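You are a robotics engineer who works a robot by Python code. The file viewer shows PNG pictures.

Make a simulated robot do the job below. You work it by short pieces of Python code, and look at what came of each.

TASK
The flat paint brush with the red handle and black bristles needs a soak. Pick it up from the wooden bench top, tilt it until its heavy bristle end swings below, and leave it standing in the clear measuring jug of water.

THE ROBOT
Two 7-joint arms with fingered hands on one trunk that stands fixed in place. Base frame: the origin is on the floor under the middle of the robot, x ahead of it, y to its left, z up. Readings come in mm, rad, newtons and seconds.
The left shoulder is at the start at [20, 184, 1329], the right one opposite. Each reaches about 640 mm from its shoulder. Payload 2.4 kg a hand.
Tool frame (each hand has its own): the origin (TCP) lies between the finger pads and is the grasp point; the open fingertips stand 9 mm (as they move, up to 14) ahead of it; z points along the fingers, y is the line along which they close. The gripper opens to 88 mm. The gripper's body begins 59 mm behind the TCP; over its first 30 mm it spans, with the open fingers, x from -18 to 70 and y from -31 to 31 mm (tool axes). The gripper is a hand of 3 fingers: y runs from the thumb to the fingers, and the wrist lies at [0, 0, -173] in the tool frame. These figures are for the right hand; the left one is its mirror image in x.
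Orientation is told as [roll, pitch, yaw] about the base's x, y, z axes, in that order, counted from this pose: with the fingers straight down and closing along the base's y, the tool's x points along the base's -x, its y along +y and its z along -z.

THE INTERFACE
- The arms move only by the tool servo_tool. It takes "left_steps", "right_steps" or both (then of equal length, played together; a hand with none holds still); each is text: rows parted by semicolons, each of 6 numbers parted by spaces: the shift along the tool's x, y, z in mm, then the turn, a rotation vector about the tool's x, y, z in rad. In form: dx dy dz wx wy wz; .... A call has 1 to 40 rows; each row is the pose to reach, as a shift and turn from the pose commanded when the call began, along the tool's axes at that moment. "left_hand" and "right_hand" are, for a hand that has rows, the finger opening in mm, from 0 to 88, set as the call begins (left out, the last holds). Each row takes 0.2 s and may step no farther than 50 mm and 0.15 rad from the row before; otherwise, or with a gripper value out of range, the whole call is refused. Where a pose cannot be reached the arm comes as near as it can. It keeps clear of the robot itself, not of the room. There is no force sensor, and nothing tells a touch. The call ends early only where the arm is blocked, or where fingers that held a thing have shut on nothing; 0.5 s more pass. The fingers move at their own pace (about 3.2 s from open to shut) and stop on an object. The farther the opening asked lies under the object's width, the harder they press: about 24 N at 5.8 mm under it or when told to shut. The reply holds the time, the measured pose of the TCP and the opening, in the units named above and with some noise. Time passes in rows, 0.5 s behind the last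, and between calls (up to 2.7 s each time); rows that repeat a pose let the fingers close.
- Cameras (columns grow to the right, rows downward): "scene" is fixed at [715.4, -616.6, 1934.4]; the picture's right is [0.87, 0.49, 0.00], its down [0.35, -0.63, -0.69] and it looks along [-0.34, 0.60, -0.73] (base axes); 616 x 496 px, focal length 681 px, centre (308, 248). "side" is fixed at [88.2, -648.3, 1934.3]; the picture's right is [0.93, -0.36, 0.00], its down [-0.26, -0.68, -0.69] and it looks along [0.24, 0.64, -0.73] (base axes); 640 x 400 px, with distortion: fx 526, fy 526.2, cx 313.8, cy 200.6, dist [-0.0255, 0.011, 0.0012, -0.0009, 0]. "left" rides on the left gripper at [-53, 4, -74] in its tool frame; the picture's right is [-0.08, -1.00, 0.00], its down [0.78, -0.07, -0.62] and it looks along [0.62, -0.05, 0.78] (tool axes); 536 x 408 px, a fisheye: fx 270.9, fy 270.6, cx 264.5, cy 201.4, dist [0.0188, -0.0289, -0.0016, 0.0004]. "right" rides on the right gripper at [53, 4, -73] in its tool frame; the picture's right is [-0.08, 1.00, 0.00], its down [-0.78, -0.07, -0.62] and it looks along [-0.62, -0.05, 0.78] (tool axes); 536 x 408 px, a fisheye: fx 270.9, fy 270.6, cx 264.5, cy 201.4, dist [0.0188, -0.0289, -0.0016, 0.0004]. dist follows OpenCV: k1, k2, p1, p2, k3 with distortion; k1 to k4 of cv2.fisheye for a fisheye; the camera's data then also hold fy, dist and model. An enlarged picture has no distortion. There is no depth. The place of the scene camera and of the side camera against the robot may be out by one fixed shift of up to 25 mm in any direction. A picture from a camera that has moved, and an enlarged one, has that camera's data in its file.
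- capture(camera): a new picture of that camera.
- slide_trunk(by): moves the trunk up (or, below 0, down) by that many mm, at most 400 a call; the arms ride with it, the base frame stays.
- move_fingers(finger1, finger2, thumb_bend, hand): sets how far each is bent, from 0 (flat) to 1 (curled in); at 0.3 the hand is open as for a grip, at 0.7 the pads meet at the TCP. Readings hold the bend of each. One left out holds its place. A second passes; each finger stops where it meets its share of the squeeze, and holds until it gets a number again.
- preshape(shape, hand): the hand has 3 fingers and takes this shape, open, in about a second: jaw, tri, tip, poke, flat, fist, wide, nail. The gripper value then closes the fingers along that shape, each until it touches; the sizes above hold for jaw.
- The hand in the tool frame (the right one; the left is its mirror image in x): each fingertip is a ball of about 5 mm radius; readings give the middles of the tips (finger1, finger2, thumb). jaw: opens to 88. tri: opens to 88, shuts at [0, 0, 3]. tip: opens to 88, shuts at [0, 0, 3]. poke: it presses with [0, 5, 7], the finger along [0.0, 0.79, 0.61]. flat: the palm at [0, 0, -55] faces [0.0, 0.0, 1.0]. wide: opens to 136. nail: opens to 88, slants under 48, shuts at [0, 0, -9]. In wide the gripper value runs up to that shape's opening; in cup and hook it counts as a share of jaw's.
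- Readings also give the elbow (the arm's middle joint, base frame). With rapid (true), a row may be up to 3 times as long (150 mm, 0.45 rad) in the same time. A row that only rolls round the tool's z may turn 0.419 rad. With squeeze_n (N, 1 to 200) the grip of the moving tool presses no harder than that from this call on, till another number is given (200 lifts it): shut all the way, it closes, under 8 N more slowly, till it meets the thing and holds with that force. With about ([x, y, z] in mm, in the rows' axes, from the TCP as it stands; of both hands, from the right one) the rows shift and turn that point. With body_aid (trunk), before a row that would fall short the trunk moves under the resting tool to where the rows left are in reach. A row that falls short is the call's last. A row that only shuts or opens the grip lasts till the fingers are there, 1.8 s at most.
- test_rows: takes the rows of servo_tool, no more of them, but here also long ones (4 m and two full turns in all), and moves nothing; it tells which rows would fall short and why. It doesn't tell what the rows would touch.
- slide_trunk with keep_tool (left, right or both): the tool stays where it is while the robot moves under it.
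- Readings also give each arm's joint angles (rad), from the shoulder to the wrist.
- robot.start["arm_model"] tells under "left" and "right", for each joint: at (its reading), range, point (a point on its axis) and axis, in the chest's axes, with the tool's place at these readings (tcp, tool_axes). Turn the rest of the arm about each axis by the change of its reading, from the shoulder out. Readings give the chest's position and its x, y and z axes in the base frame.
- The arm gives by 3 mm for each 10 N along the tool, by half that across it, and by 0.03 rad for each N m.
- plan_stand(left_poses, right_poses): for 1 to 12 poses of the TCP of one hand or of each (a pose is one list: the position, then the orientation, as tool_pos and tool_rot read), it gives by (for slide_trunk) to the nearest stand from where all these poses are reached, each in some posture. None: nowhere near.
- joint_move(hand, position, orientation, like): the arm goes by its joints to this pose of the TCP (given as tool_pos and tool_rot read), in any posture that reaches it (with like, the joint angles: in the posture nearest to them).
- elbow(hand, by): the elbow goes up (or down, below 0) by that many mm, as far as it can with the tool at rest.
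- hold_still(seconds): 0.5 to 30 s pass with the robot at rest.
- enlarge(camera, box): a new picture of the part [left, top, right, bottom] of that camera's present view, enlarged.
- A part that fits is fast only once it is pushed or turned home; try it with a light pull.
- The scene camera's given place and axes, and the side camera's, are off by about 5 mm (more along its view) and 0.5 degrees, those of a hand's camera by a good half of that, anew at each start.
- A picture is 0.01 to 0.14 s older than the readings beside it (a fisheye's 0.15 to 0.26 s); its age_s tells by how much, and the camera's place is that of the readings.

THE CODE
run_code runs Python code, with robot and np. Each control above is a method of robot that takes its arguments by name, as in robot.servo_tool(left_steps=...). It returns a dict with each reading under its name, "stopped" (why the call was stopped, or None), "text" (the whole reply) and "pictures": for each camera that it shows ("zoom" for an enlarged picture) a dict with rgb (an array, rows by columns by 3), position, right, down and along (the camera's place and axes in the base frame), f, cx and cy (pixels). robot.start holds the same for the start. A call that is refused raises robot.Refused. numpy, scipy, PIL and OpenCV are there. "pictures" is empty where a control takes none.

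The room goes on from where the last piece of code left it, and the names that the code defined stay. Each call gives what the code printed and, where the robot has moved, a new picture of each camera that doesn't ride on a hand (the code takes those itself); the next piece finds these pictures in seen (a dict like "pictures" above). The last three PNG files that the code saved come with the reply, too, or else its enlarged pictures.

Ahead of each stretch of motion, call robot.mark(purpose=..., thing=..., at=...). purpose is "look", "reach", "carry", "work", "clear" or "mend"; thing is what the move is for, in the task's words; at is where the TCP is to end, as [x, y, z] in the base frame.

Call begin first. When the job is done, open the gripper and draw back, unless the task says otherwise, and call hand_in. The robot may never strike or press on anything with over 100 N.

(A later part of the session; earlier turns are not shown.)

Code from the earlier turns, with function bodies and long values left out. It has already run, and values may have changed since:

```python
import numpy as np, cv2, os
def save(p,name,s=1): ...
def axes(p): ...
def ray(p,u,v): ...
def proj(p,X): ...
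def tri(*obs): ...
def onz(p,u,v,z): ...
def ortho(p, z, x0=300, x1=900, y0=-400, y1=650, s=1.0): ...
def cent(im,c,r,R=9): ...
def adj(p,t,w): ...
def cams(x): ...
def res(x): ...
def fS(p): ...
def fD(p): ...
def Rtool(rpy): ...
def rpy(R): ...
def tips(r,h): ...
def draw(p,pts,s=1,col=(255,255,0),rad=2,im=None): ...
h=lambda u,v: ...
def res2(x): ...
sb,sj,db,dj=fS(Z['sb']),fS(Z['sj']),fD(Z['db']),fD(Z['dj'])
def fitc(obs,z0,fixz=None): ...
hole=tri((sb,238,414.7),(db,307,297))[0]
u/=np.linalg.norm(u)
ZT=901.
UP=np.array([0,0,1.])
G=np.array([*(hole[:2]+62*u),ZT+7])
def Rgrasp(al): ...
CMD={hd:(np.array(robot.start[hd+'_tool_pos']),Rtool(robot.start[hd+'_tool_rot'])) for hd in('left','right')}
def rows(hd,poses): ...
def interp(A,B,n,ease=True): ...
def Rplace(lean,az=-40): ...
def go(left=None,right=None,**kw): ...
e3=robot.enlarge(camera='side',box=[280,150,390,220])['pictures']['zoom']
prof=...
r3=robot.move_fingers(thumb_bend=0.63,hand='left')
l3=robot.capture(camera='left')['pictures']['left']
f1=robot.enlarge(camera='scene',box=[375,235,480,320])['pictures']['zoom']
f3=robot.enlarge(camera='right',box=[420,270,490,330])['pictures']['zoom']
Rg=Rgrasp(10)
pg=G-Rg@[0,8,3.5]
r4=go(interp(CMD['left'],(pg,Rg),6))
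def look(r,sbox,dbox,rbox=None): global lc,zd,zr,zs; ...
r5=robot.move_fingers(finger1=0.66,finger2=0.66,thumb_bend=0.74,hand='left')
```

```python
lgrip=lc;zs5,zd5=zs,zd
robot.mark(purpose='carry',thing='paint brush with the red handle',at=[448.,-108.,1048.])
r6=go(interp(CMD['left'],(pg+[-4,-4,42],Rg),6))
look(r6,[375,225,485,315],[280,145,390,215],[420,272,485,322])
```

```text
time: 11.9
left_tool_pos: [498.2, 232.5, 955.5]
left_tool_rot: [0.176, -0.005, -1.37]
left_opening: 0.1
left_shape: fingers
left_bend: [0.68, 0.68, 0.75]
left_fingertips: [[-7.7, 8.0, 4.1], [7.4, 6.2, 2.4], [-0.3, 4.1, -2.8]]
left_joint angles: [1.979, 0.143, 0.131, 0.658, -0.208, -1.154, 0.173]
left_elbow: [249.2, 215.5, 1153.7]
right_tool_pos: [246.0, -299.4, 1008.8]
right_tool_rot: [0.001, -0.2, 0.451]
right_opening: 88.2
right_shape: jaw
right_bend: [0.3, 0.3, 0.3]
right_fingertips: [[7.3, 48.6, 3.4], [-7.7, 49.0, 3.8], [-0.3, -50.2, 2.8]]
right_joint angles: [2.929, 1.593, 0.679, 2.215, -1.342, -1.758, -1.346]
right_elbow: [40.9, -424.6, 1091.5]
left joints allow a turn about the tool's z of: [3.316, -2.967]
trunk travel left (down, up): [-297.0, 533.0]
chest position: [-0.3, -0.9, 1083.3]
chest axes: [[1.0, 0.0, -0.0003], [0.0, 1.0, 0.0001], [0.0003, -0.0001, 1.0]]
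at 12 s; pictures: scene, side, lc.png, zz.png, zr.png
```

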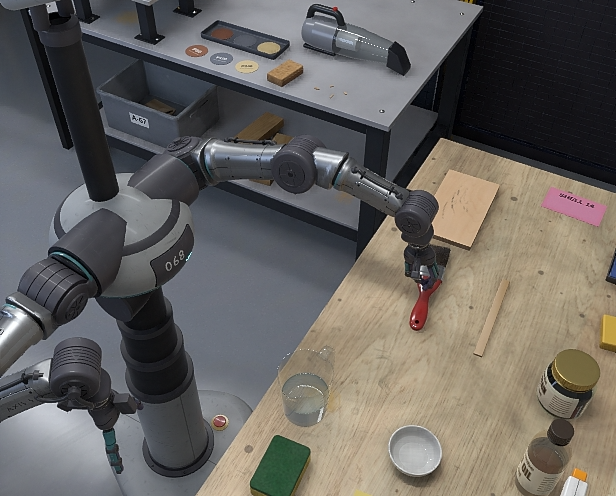

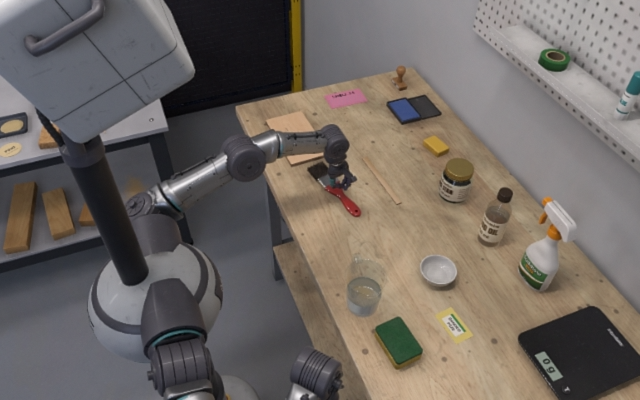

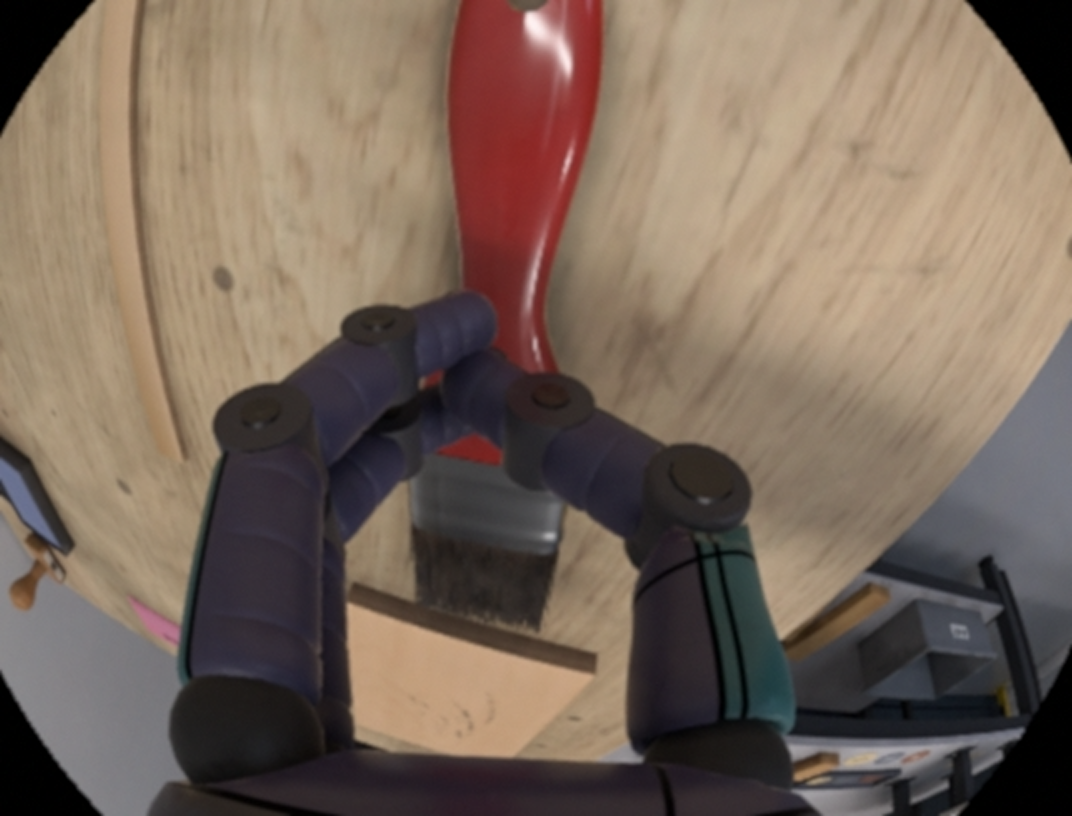

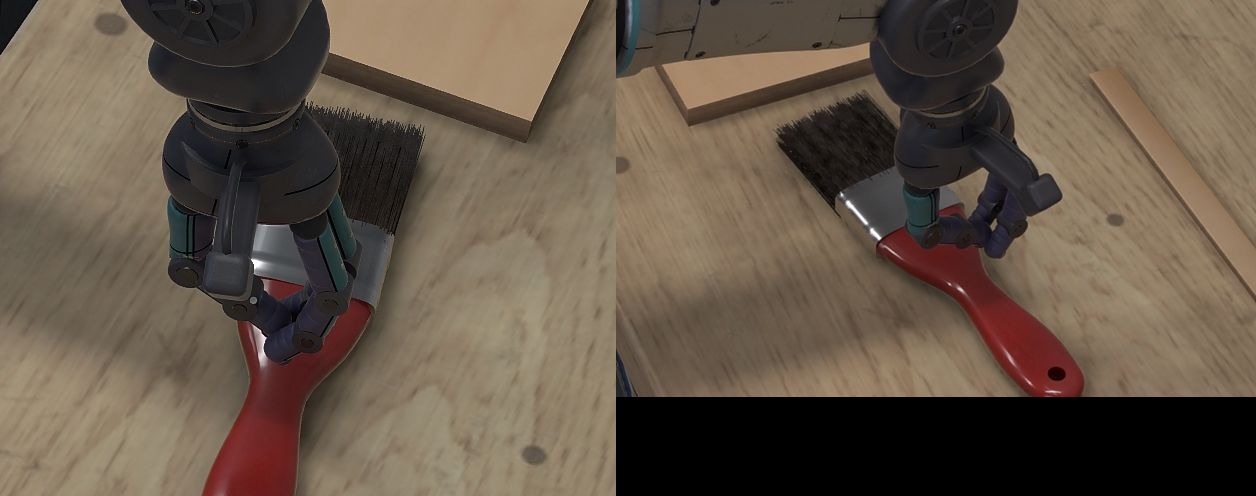

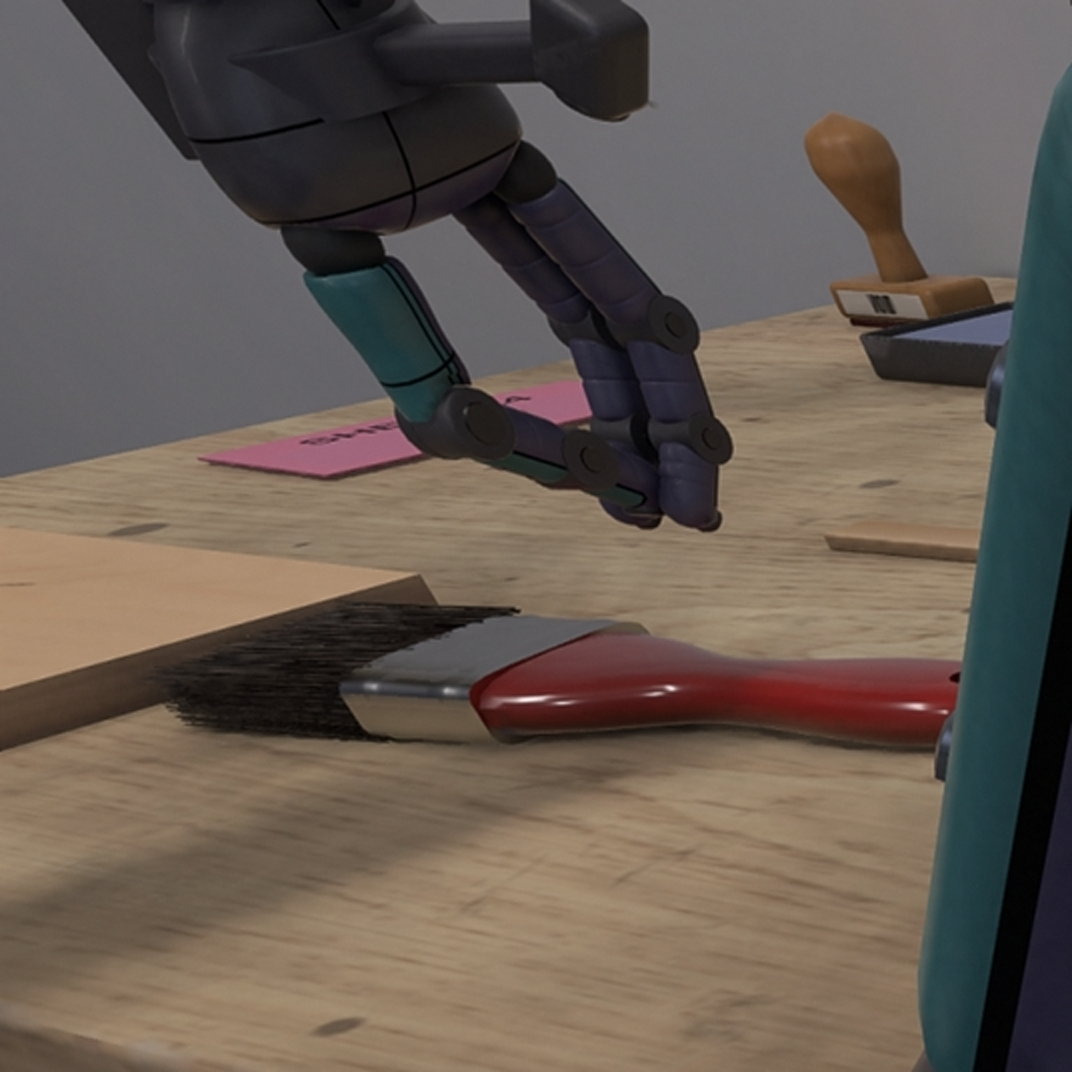

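```python
sb2=fS(robot.enlarge(camera='scene',box=[380,230,490,340])['pictures']['zoom'])
db2=fD(robot.enlarge(camera='side',box=[280,150,390,220])['pictures']['zoom'])
def holepx(p,X):
    u0,v0=proj(p,X)[0];im=p['rgb'].astype(float);R=int(9*p['f']/1300)
    ui,vi=int(u0),int(v0);w=im[max(vi-R,0):vi+R,ui-R:ui+R]
    m=(w[...,0]<45).astype(np.uint8);n,lab,st,ce=cv2.connectedComponentsWithStats(m);k=1+np.argmax(st[1:,4])
    return ce[k]+[ui-R,max(vi-R,0)]
for nm,p1,p2 in[('start',sb,fD(e3)),('grip',zs5,zd5),('now',sb2,db2)]:
    X=hole+[-2,-1,0];print(nm,tri((p1,*holepx(p1,X)),(p2,*holepx(p2,X))))
save(np.vstack([ortho(sb,908,440,570,140,410,4),ortho(sb2,908,440,570,140,410,4)]),'bo.png')
save(zs5['rgb'][200:400,140:420],'g1.png',4);save(zd5['rgb'][160:310,230:430],'g2.png',5)
```

```text
start (array([523.492, 177.571, 914.587]), [0.4, 0.4])
grip (array([521.535, 176.973, 914.415]), [0.4, 0.4])
now (array([519.397, 175.558, 914.697]), [0.4, 0.4])
at 12 s; pictures: bo.png, g1.png, g2.png
```

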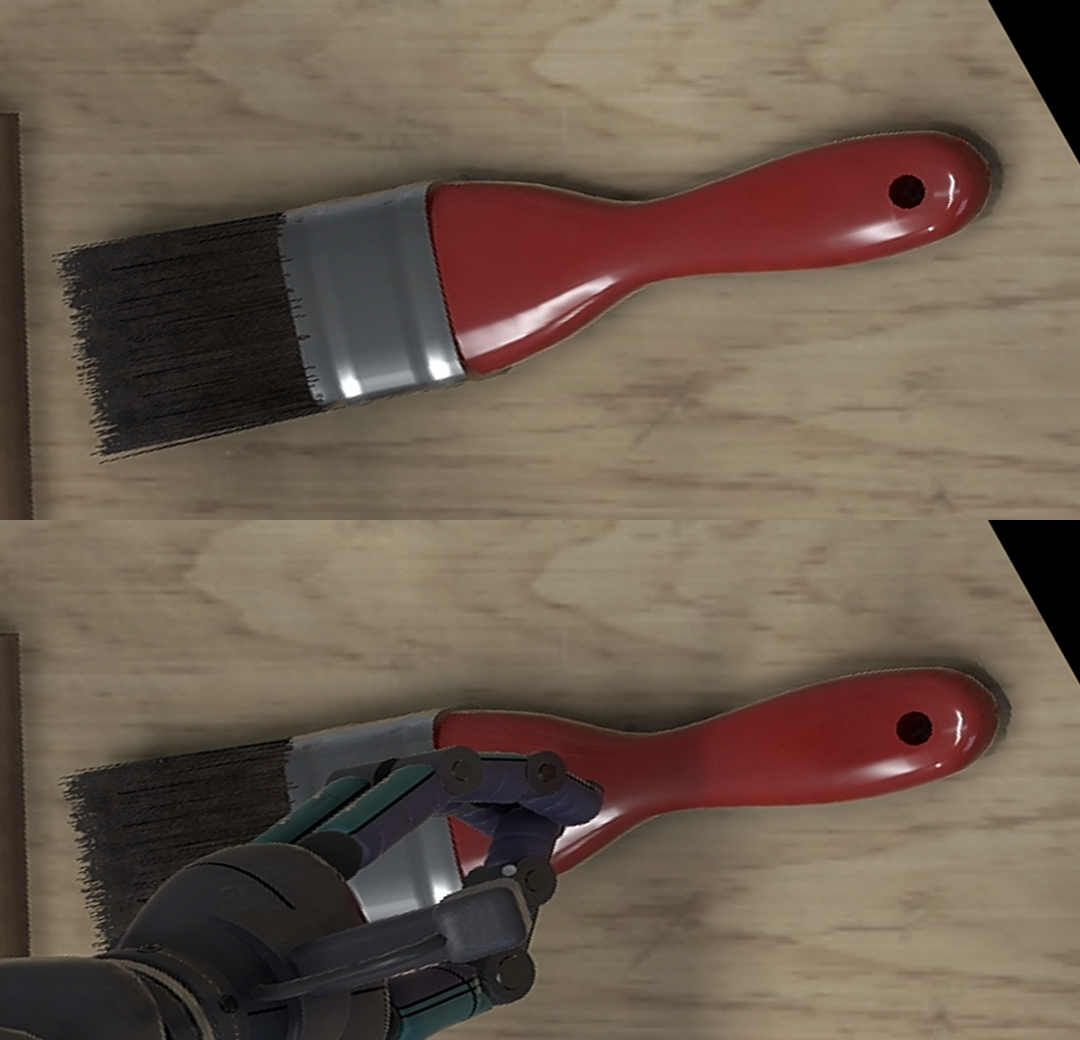

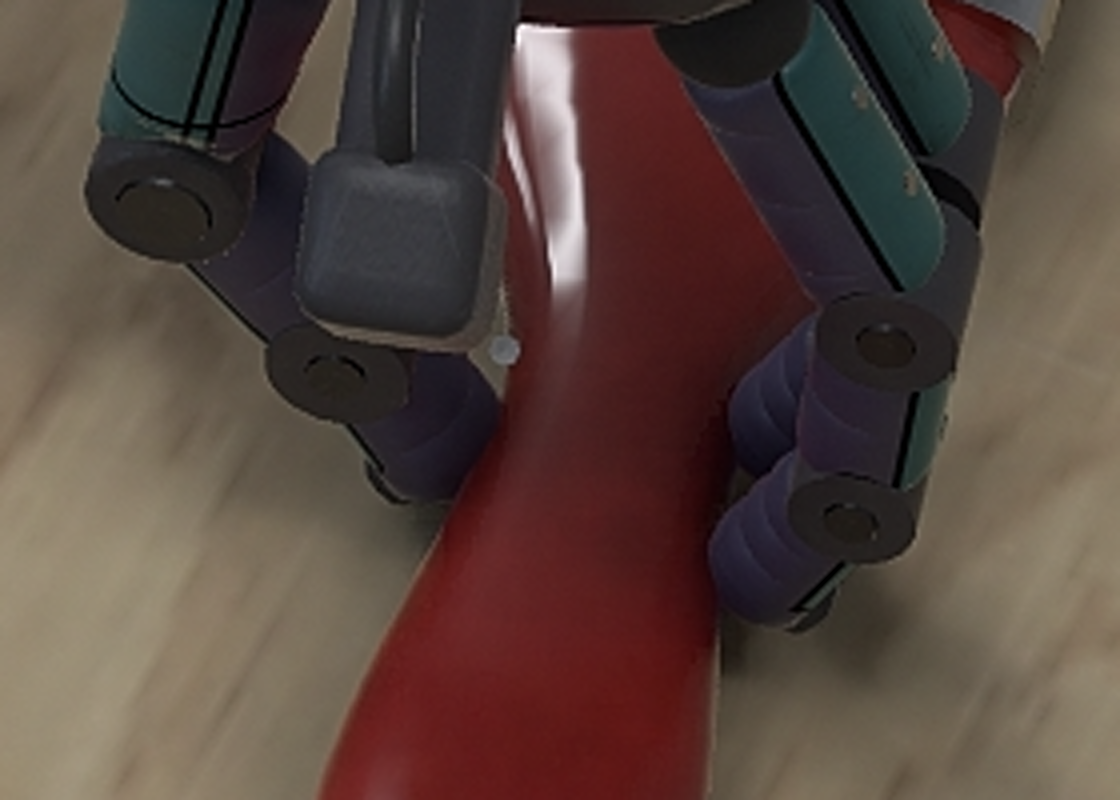

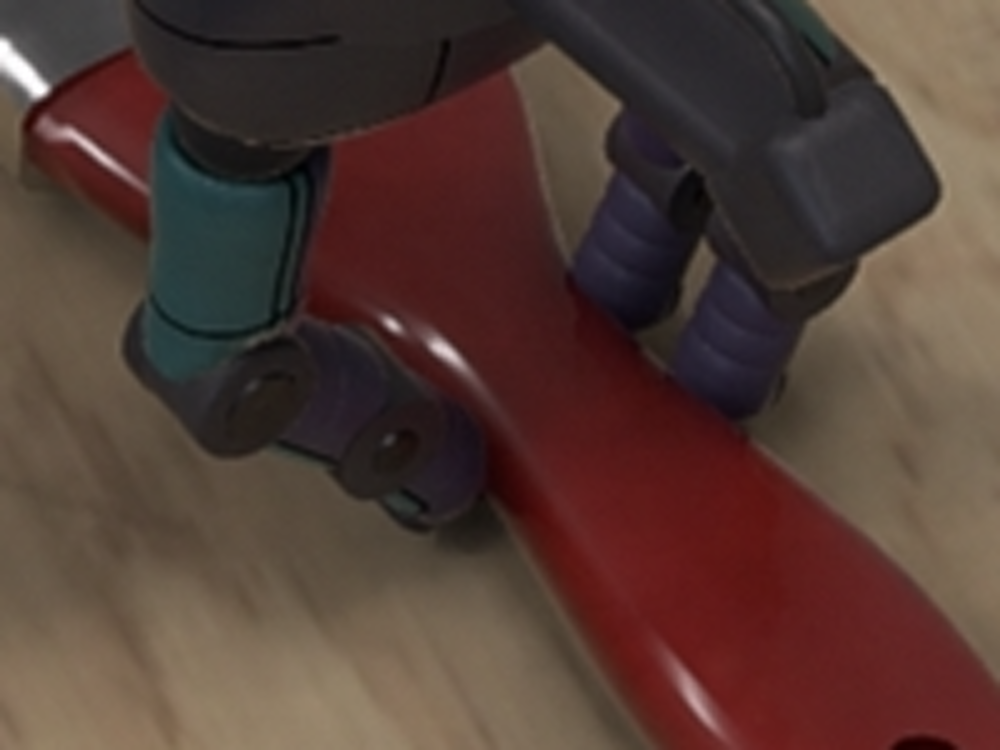

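```python
print('thumb',tri((zs5,250,310),(zd5,318,254.4)),'f1',tri((zs5,331,341),(zd5,375.4,236)))
def brush_pose(ps,pd,guess,ug):
    ho=tri((ps,*holepx(ps,guess)),(pd,*holepx(pd,guess)))[0]
    im=ortho(ps,907.5,400,600,120,420,4)
    red=(im[...,0].astype(int)>1.55*im[...,1])&(im[...,0]>45)&(im[...,0].astype(int)>1.5*im[...,2])
    n,lab,st,_=cv2.connectedComponentsWithStats(red.astype(np.uint8));k=1+np.argmax(st[1:,4])
    cn=max(cv2.findContours((lab==k).astype(np.uint8),cv2.RETR_EXTERNAL,cv2.CHAIN_APPROX_NONE)[0],key=len)[:,0]
    P=np.stack([600-cn[:,1]/4,420-cn[:,0]/4],1)-ho[:2]
    ng=np.array([ug[1],-ug[0]]);s=P@ug;t=P@ng
    ss=np.arange(0,52,4);mid=[(t[abs(s-q)<1].min()+t[abs(s-q)<1].max())/2 for q in ss]
    k=np.polyfit(ss,mid,1);v=ug+k[0]*ng;print(np.round(mid,1))
    return ho,v/np.linalg.norm(v)
hole2,u2=brush_pose(sb2,db2,hole+[-4,-2,0],u);print(hole2,u2)
def Rg2(ang,al):
    a=np.radians(ang);Uv=np.array([-np.sin(a),np.cos(a),0]);Nv=np.array([np.cos(a),np.sin(a),0]);al=np.radians(al)
    return np.stack([Uv,Nv*np.cos(al)+UP*np.sin(al),Nv*np.sin(al)-UP*np.cos(al)],1)
a0=np.degrees(np.arctan2(-u2[0],u2[1]));piv=np.array([*(hole2[:2]+150*u2),0]);SH=np.array([19.4,183.5,1083.5])
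def rake(ang,gap,ytip,al):
    R=Rg2(ang,al);F=Rg2(ang,0);neck=piv-84*F[:,0]
    p=neck+F[:,1]*(15.3+gap)-R@[0,ytip,3.5];p[2]=ZT+6+3+1.0+ytip*np.sin(np.radians(al));return p,R
A=rake(a0,6,45.3,4)
path=[]
for i in range(1,11):
    t=i/10;yt=max(45.3-13.75*0.2*i,23.3);k=np.clip((t-0.15)/0.85,0,1)
    path.append(rake(a0-28*k,6*max(0,1-t/0.2),yt,4*max(0,1-t/0.7)))
for p,R in [A]+path: print(p,round(np.linalg.norm(p-173*R[:,2]-SH),1))
print(robot.test_rows(left_steps=rows('left',[(A[0]+[0,0,18],A[1]),A]+path))['text'])
```

```text
thumb (array([497.134, 233.765, 908.39 ]), [1.1, 1.1]) f1 (array([526.009, 232.288, 911.387]), [0.9, 0.9])
[0.1 0.2 0.2 0.3 0.3 0.3 0.3 0.4 0.4 0.5 0.5 0.7 0.8]
[519.397 175.558 914.697] [-0.186  0.982]
[483.391 235.907 914.16 ] 454.9
[483.146 235.861 913.545] 456.4
[480.408 236.097 912.984] 455.4
[478.188 237.155 912.478] 455.0
[476.049 238.18  912.026] 454.8
[473.98  239.167 911.629] 454.6
[471.968 240.111 911.287] 454.4
[470.002 241.01  911.   ] 454.3
[468.032 241.869 911.   ] 452.4
[463.413 243.349 911.   ] 448.0
[458.886 245.091 911.   ] 443.8
every row is in reach
left fingertips at the last pose, as now bent (base frame): [[463.0, 235.0, 908.0], [467.0, 251.0, 909.0], [463.0, 244.0, 914.0]]
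at 12 s; pictures: scene, side
```

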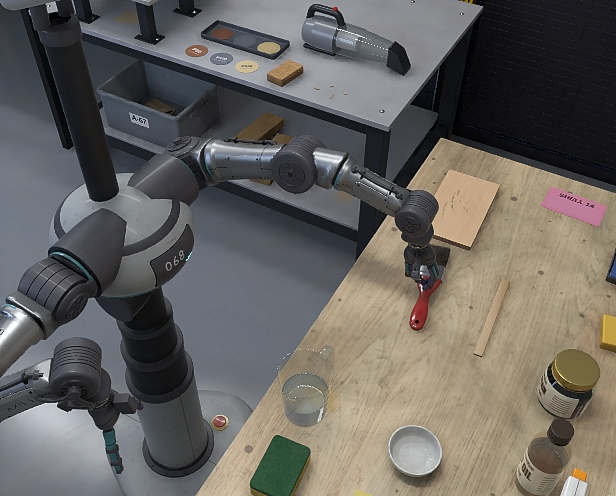

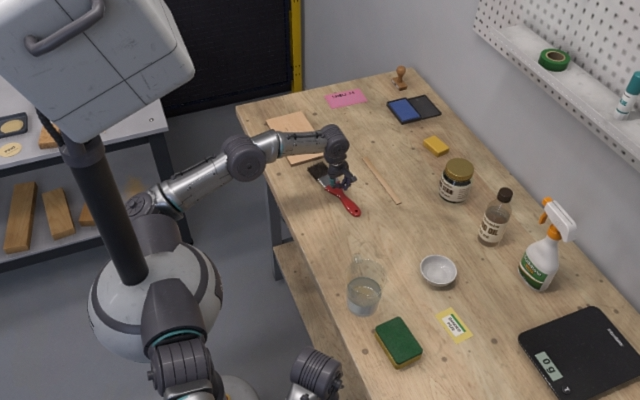

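```python
robot.mark(purpose='mend',thing='paint brush with the red handle',at=[float(v) for v in A[0]])
pp=interp(CMD['left'],A,17,ease=False)
z0=CMD['left'][0][2]
for i,(p,R) in enumerate(pp):
    t=(i+1)/17;p[2]=z0+(A[0][2]-z0)*t**1.8
print([round(p[2],1) for p,R in pp])
r7=go(pp,left_hand=80);print(tips(r7,'left'))
look(r7,[365,240,480,335],[280,150,390,220],[420,262,485,312])
```

```text
[np.float64(953.6), np.float64(953.0), np.float64(952.1), np.float64(950.9), np.float64(949.4), np.float64(947.7), np.float64(945.8), np.float64(943.6), np.float64(941.2), np.float64(938.5), np.float64(935.7), np.float64(932.6), np.float64(929.3), np.float64(925.9), np.float64(922.2), np.float64(918.3), np.float64(914.2)]
time: 15.7
left_tool_pos: [482.4, 236.3, 913.9]
left_tool_rot: [0.076, 0.0, -1.382]
left_opening: 80.3
left_shape: jaw
left_bend: [0.33, 0.34, 0.34]
left_fingertips: [[-8.0, 45.3, 3.7], [8.2, 44.9, 4.8], [0.7, -46.1, 3.1]]
left_joint angles: [1.894, 0.161, 0.134, 0.66, -0.199, -1.168, 0.145]
left_elbow: [250.0, 217.1, 1133.3]
right_tool_pos: [246.0, -299.4, 1008.8]
right_tool_rot: [0.001, -0.2, 0.451]
right_opening: 88.2
right_shape: jaw
right_bend: [0.3, 0.3, 0.3]
right_fingertips: [[7.3, 48.6, 3.4], [-7.7, 49.0, 3.8], [-0.3, -50.2, 2.8]]
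right_joint angles: [2.929, 1.593, 0.679, 2.215, -1.342, -1.758, -1.346]
right_elbow: [40.9, -424.6, 1091.5]
left joints allow a turn about the tool's z of: [3.316, -3.142]
trunk travel left (down, up): [-297.0, 533.0]
chest position: [-0.3, -0.9, 1083.3]
chest axes: [[1.0, 0.0, -0.0002], [0.0, 1.0, 0.0001], [0.0002, -0.0001, 1.0]]
[[528.544 236.972 913.65 ]
 [525.194 252.825 912.523]
 [437.35  228.405 907.309]]
at 16 s; pictures: scene, side, lc.png, zz.png, zr.png
```

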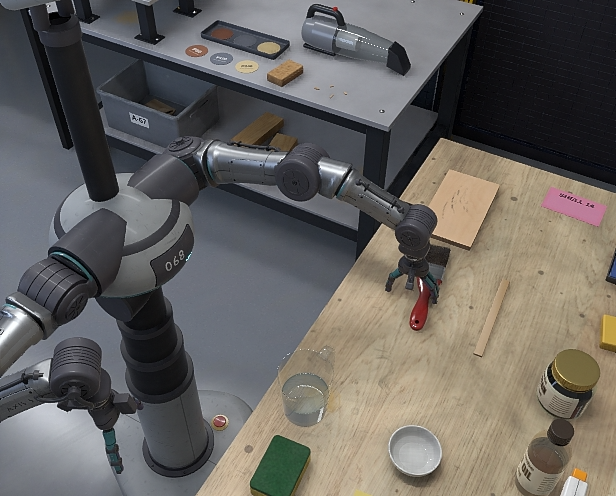

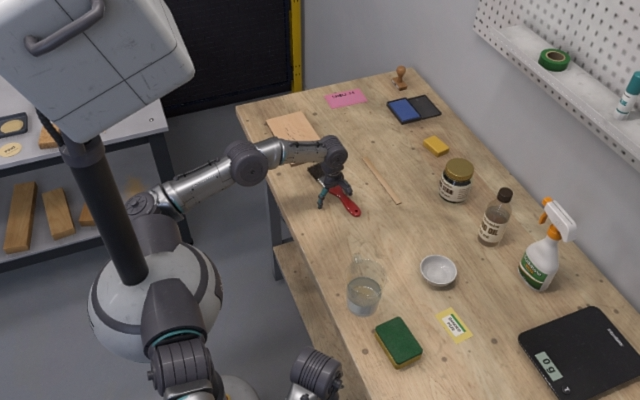

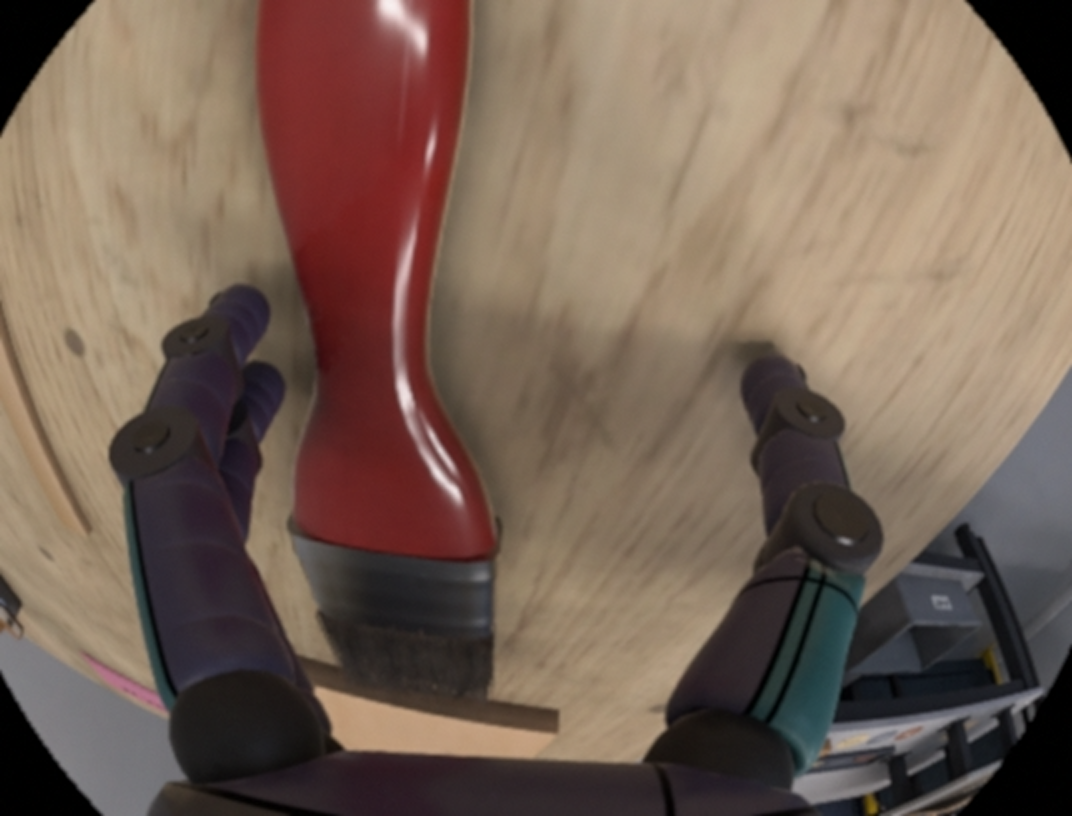

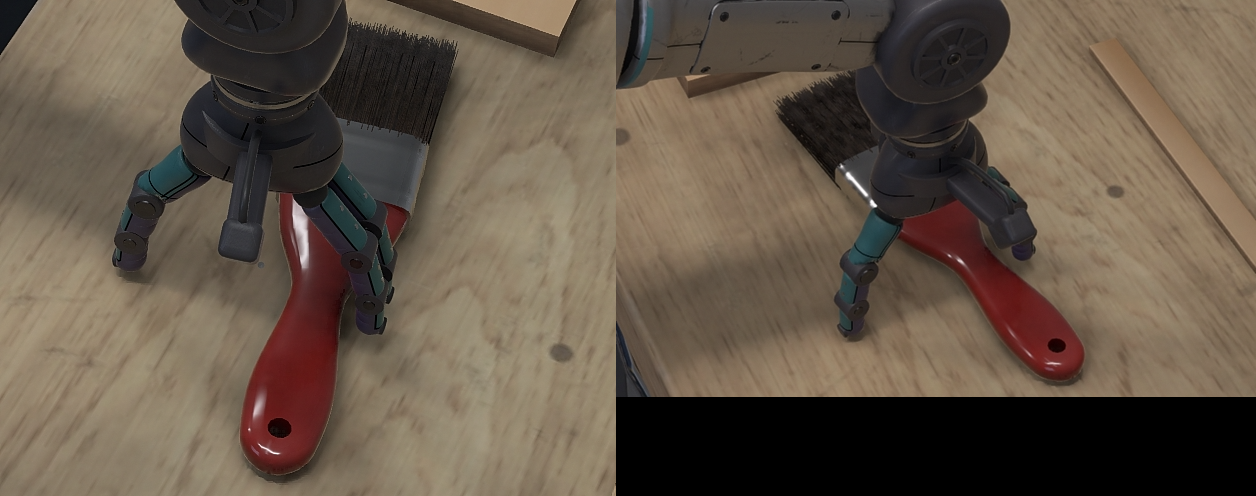

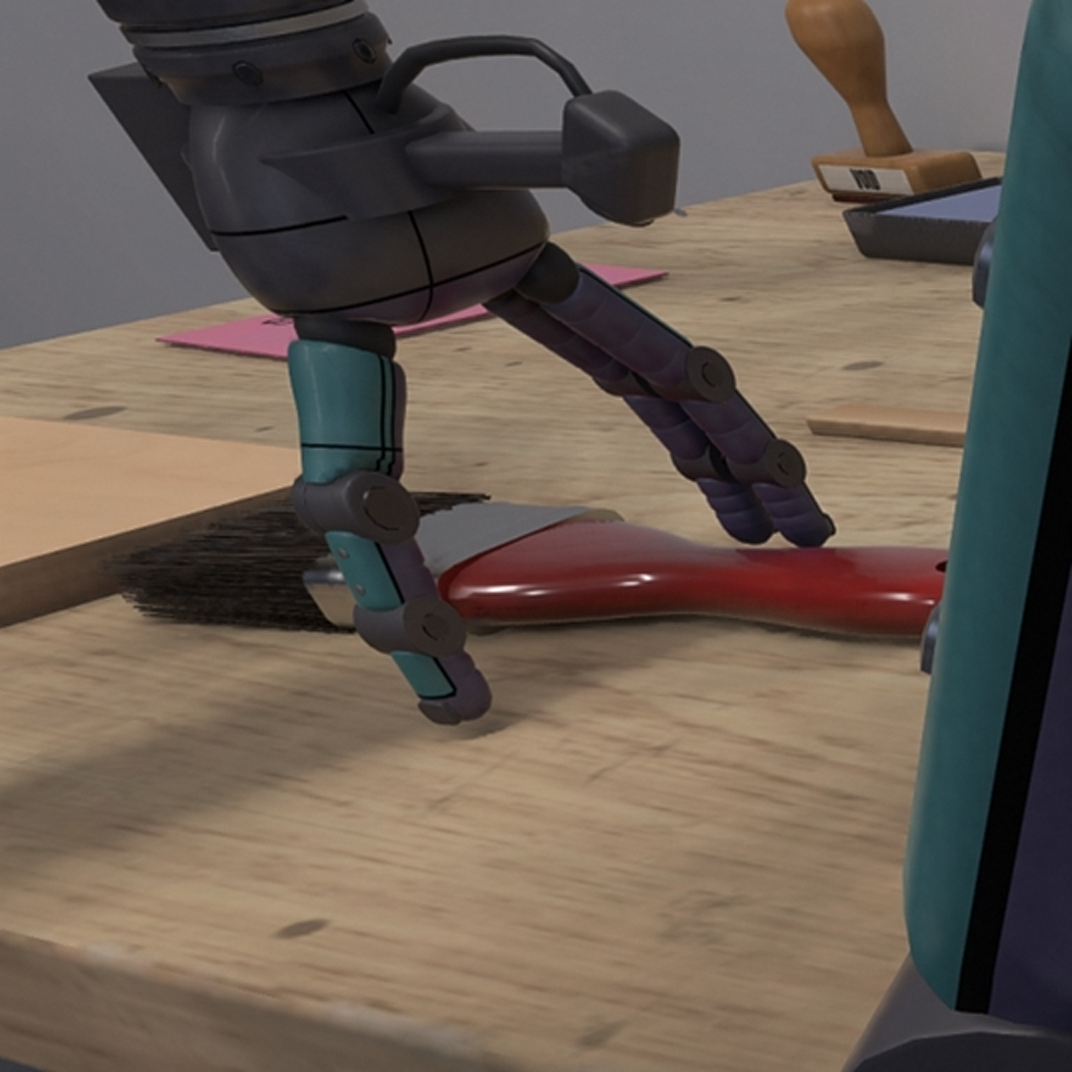

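```python
path=[]
for i in range(1,11):
    t=i/10;yt=max(45.3-13.75*0.2*i,21.3);k=np.clip((t-0.15)/0.85,0,1)
    p,R=rake(a0-27*k,6*max(0,1-t/0.2),yt,4*max(0,1-t/0.7));p[2]-=0.9*min(1,i/2)
    path.append((p,R))
print(path[-1][0])
robot.mark(purpose='mend',thing='paint brush with the red handle',at=[float(v) for v in path[-1][0]])
r8=go(path,left_hand=32);print(tips(r8,'left'))
look(r8,[350,240,470,340],[270,150,390,225],[420,258,485,308])
```

```text
[462.17  243.975 910.1  ]
time: 18.0
left_tool_pos: [462.6, 243.5, 910.7]
left_tool_rot: [0.002, -0.003, -1.853]
left_opening: 32.4
left_shape: jaw
left_bend: [0.55, 0.55, 0.56]
left_fingertips: [[-8.1, 21.9, 2.9], [8.1, 21.6, 4.9], [-0.3, -22.4, 3.0]]
left_joint angles: [1.943, 0.218, 0.19, 0.782, -0.274, -1.176, -0.309]
left_elbow: [246.7, 230.5, 1146.6]
right_tool_pos: [246.0, -299.4, 1008.8]
right_tool_rot: [0.001, -0.2, 0.451]
right_opening: 88.2
right_shape: jaw
right_bend: [0.3, 0.3, 0.3]
right_fingertips: [[7.3, 48.6, 3.4], [-7.7, 49.0, 3.8], [-0.3, -50.2, 2.8]]
right_joint angles: [2.929, 1.593, 0.679, 2.215, -1.342, -1.758, -1.346]
right_elbow: [40.9, -424.6, 1091.5]
left joints allow a turn about the tool's z of: [2.793, -3.665]
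trunk travel left (down, up): [-297.0, 533.0]
chest position: [-0.3, -0.9, 1083.3]
chest axes: [[1.0, 0.0, -0.0002], [0.0, 1.0, 0.0001], [0.0002, -0.0001, 1.0]]
[[481.381 229.612 907.868]
 [485.607 245.248 905.819]
 [441.006 249.439 907.656]]
at 18 s; pictures: scene, side, lc.png, zz.png, zr.png
```

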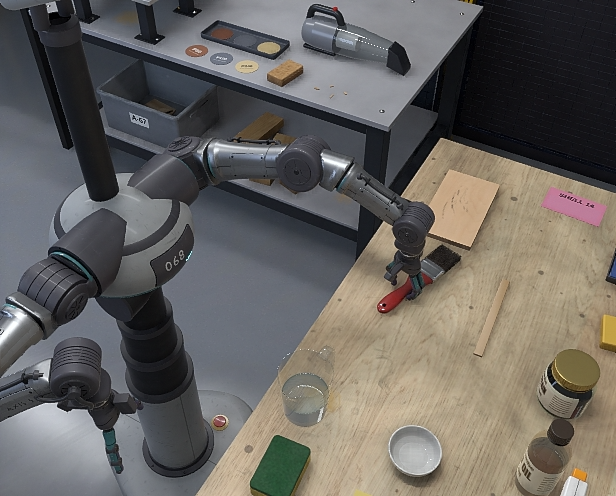

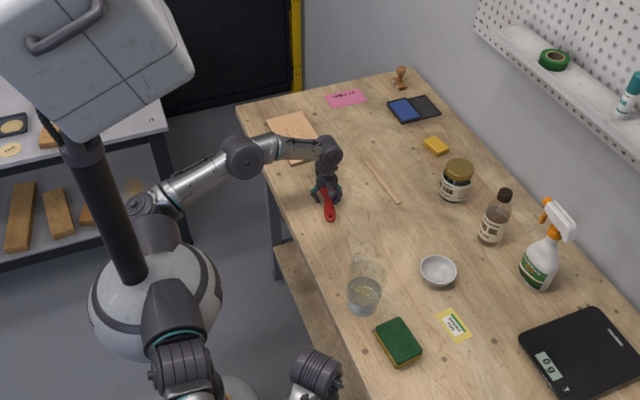

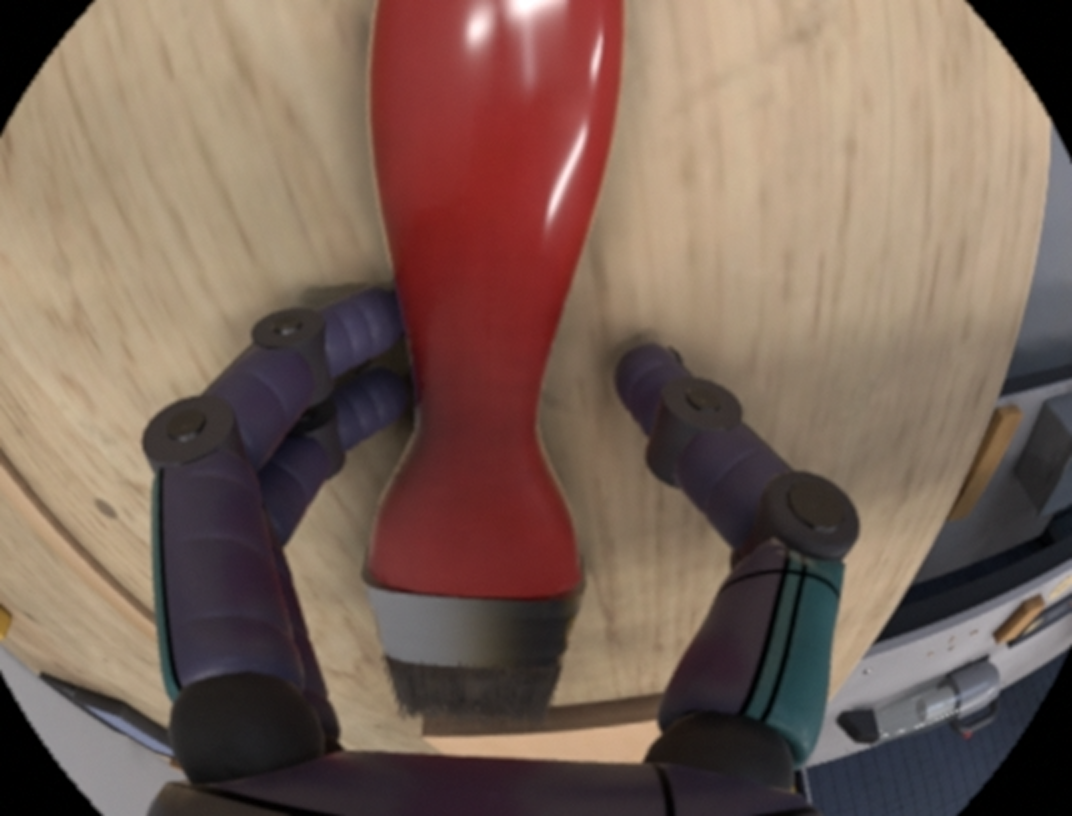

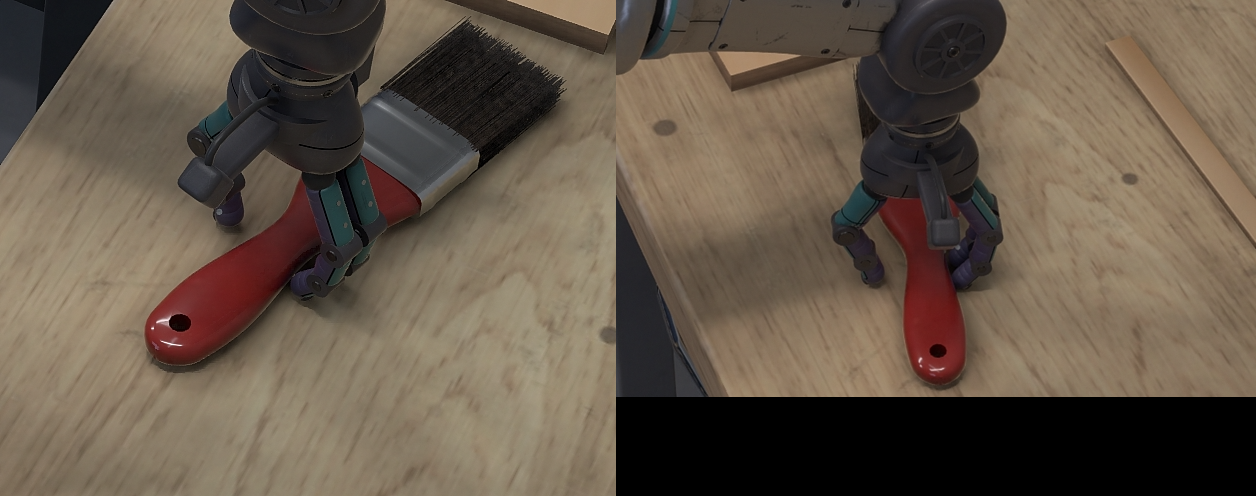

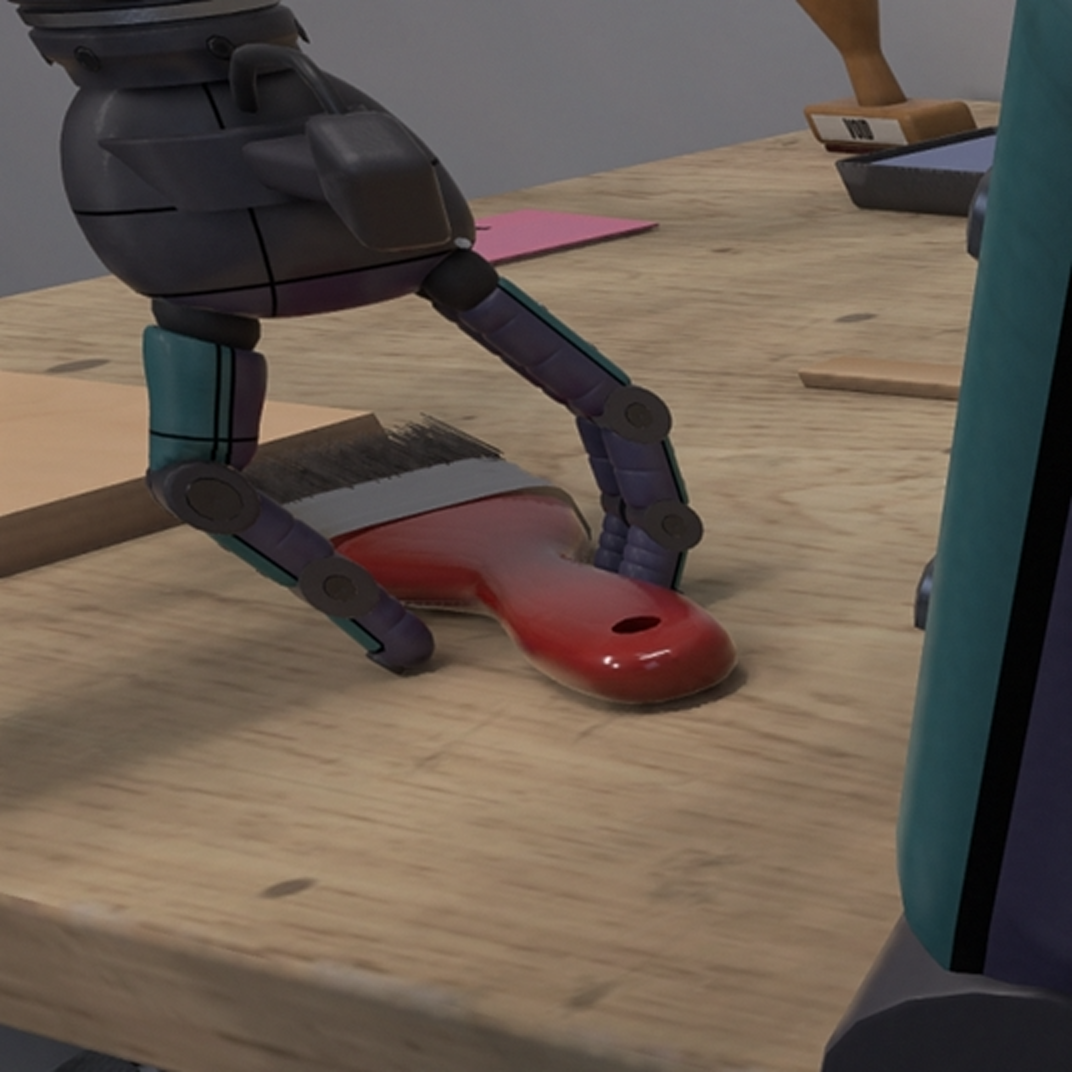

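```python
g=tri((zs,180,322),(zd,937-616,351))[0]
ug=CMD['left'][1][:2,0]
hole3=tri((zs,*holepx(zs,g)),(zd,*holepx(zd,g)))[0];print(hole3)
t1=onz(zs,466,17,915.5);t2=onz(zs,567,77,915.5);print(t1,t2)
u3=((t1+t2)/2-hole3)[:2];print(np.linalg.norm(u3));u3/=np.linalg.norm(u3);a3=np.degrees(np.arctan2(-u3[0],u3[1]));print(u3,a3,a0-27)
n3=np.array([u3[1],-u3[0]])
d=CMD['left'][0][:2]-hole3[:2];print('s,t of TCP',d@u3,d@n3)
k1=fS(robot.enlarge(camera='scene',box=[360,245,460,325])['pictures']['zoom']);k2=fD(robot.enlarge(camera='side',box=[275,165,381,231])['pictures']['zoom'])
OUT=np.array([[*(hole3[:2]+s0*u3+sg*w*n3),907.5] for s0,w in prof for sg in(-1,1)])
save(draw(k1,np.vstack([OUT,tips(r8,'left')]),2),'k1.png');save(draw(k2,np.vstack([OUT,tips(r8,'left')]),2),'k2.png')
```

```text
[449.075 182.726 914.34 ]
[485.984 390.301 915.5  ] [534.688 378.313 915.5  ]
210.68362635183126
[0.291 0.957] -16.904104039265977 -16.2647075525366
s,t of TCP 62.40980007839027 -5.280542513301236
at 18 s; pictures: k1.png, k2.png
```

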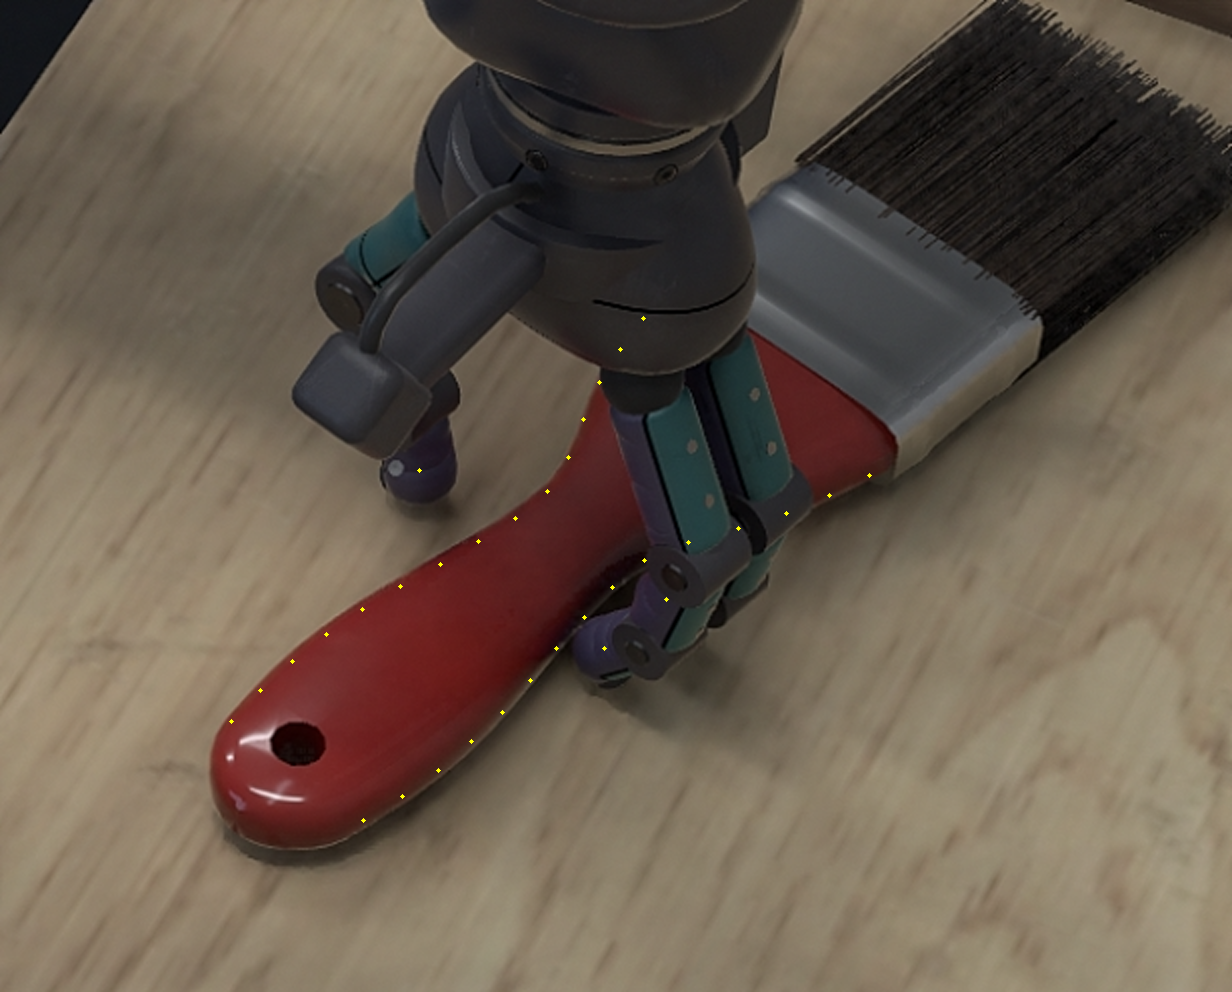

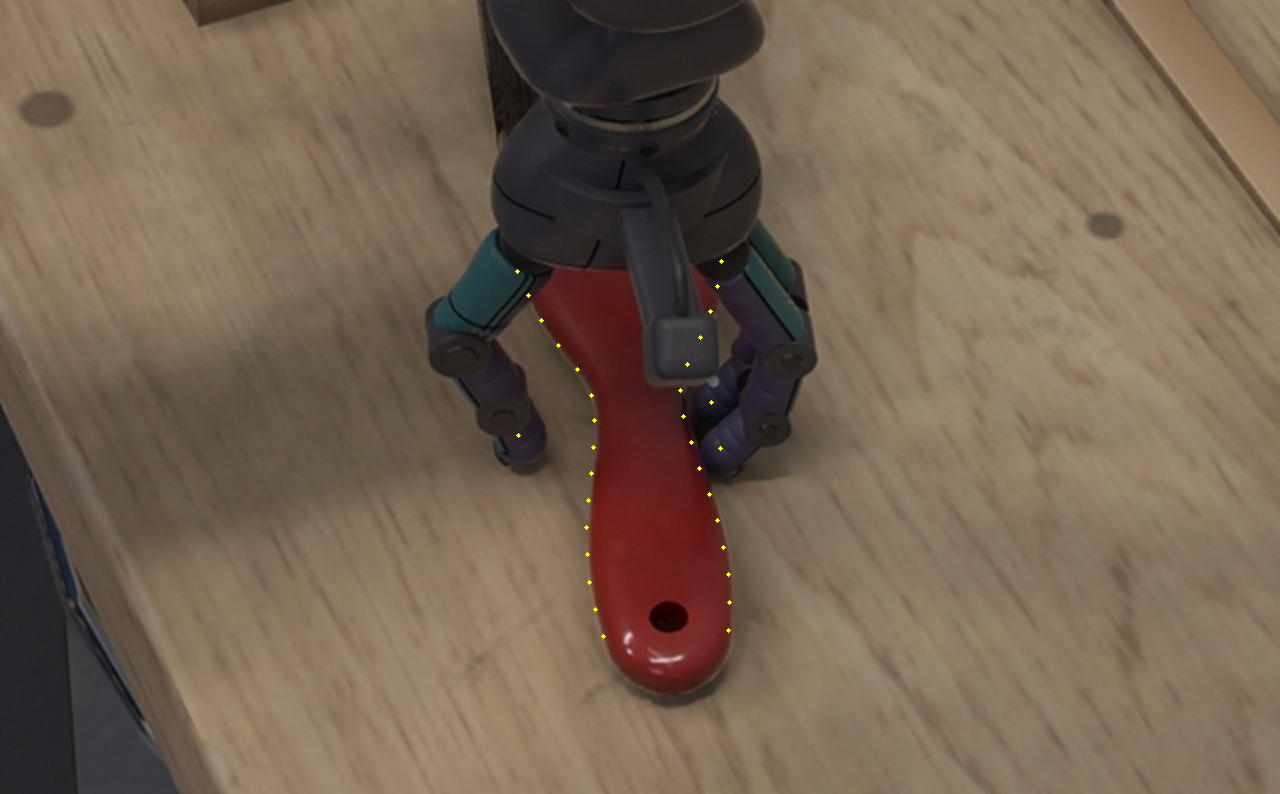

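```python
Rg=Rg2(a3,0);pg=np.array([*(hole3[:2]+67*u3-0.3*n3),908.0])
robot.mark(purpose='reach',thing='paint brush with the red handle',at=[float(v) for v in pg])
p0=CMD['left'][0]
r9=go([(np.array([*(p0+(pg-p0)*0.6)[:2],910.0]),Rg),(np.array([*pg[:2],909.6]),Rg),(pg,Rg)],left_hand=28)
r10=go([(pg,Rg)]*3,left_hand=0);print(tips(r10,'left'))
look(r10,[350,240,470,340],[270,150,390,225],[420,258,485,308])
```

```text
time: 18.9
left_tool_pos: [467.1, 246.8, 908.6]
left_tool_rot: [0.003, -0.004, -1.867]
left_opening: 29.3
left_shape: jaw
left_bend: [0.58, 0.57, 0.56]
left_fingertips: [[-8.2, 19.6, 3.1], [8.6, 18.9, 3.0], [-0.3, -19.7, 1.7]]
left_joint angles: [1.887, 0.213, 0.201, 0.674, -0.269, -1.227, -0.346]
left_elbow: [250.1, 231.2, 1135.0]
right_tool_pos: [245.8, -299.6, 1008.8]
right_tool_rot: [0.001, -0.2, 0.451]
right_opening: 88.2
right_shape: jaw
right_bend: [0.3, 0.3, 0.3]
right_fingertips: [[7.3, 48.6, 3.4], [-7.7, 49.0, 3.8], [-0.3, -50.2, 2.8]]
right_joint angles: [2.929, 1.593, 0.679, 2.215, -1.342, -1.758, -1.346]
right_elbow: [40.9, -424.6, 1091.5]
left joints allow a turn about the tool's z of: [2.793, -3.665]
trunk travel left (down, up): [-297.0, 533.0]
chest position: [-0.6, -1.0, 1083.3]
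chest axes: [[1.0, 0.0, 0.0], [0.0, 1.0, 0.0002], [0.0, -0.0002, 1.0]]
time: 20.5
left_tool_pos: [468.8, 247.3, 909.1]
left_tool_rot: [0.003, -0.004, -1.867]
left_opening: 20.3
left_shape: jaw
left_bend: [0.62, 0.62, 0.62]
left_fingertips: [[-7.9, 14.9, 3.1], [8.3, 14.0, 2.9], [-0.1, -13.2, 0.6]]
left_joint angles: [1.887, 0.215, 0.201, 0.674, -0.269, -1.225, -0.346]
left_elbow: [250.4, 228.5, 1130.6]
right_tool_pos: [245.9, -299.5, 1008.8]
right_tool_rot: [0.001, -0.2, 0.451]
right_opening: 88.2
right_shape: jaw
right_bend: [0.3, 0.3, 0.3]
right_fingertips: [[7.3, 48.6, 3.4], [-7.7, 49.0, 3.8], [-0.3, -50.2, 2.8]]
right_joint angles: [2.929, 1.593, 0.679, 2.215, -1.342, -1.758, -1.346]
right_elbow: [40.9, -424.6, 1091.5]
left joints allow a turn about the tool's z of: [2.793, -3.665]
trunk travel left (down, up): [-297.0, 533.0]
chest position: [-0.4, -1.0, 1083.3]
chest axes: [[1.0, 0.0, -0.0002], [0.0, 1.0, 0.0002], [0.0002, -0.0002, 1.0]]
[[480.75  235.381 906.076]
 [484.618 251.139 906.209]
 [456.147 251.054 908.461]]
at 21 s; pictures: scene, side, lc.png, zz.png, zr.png
```

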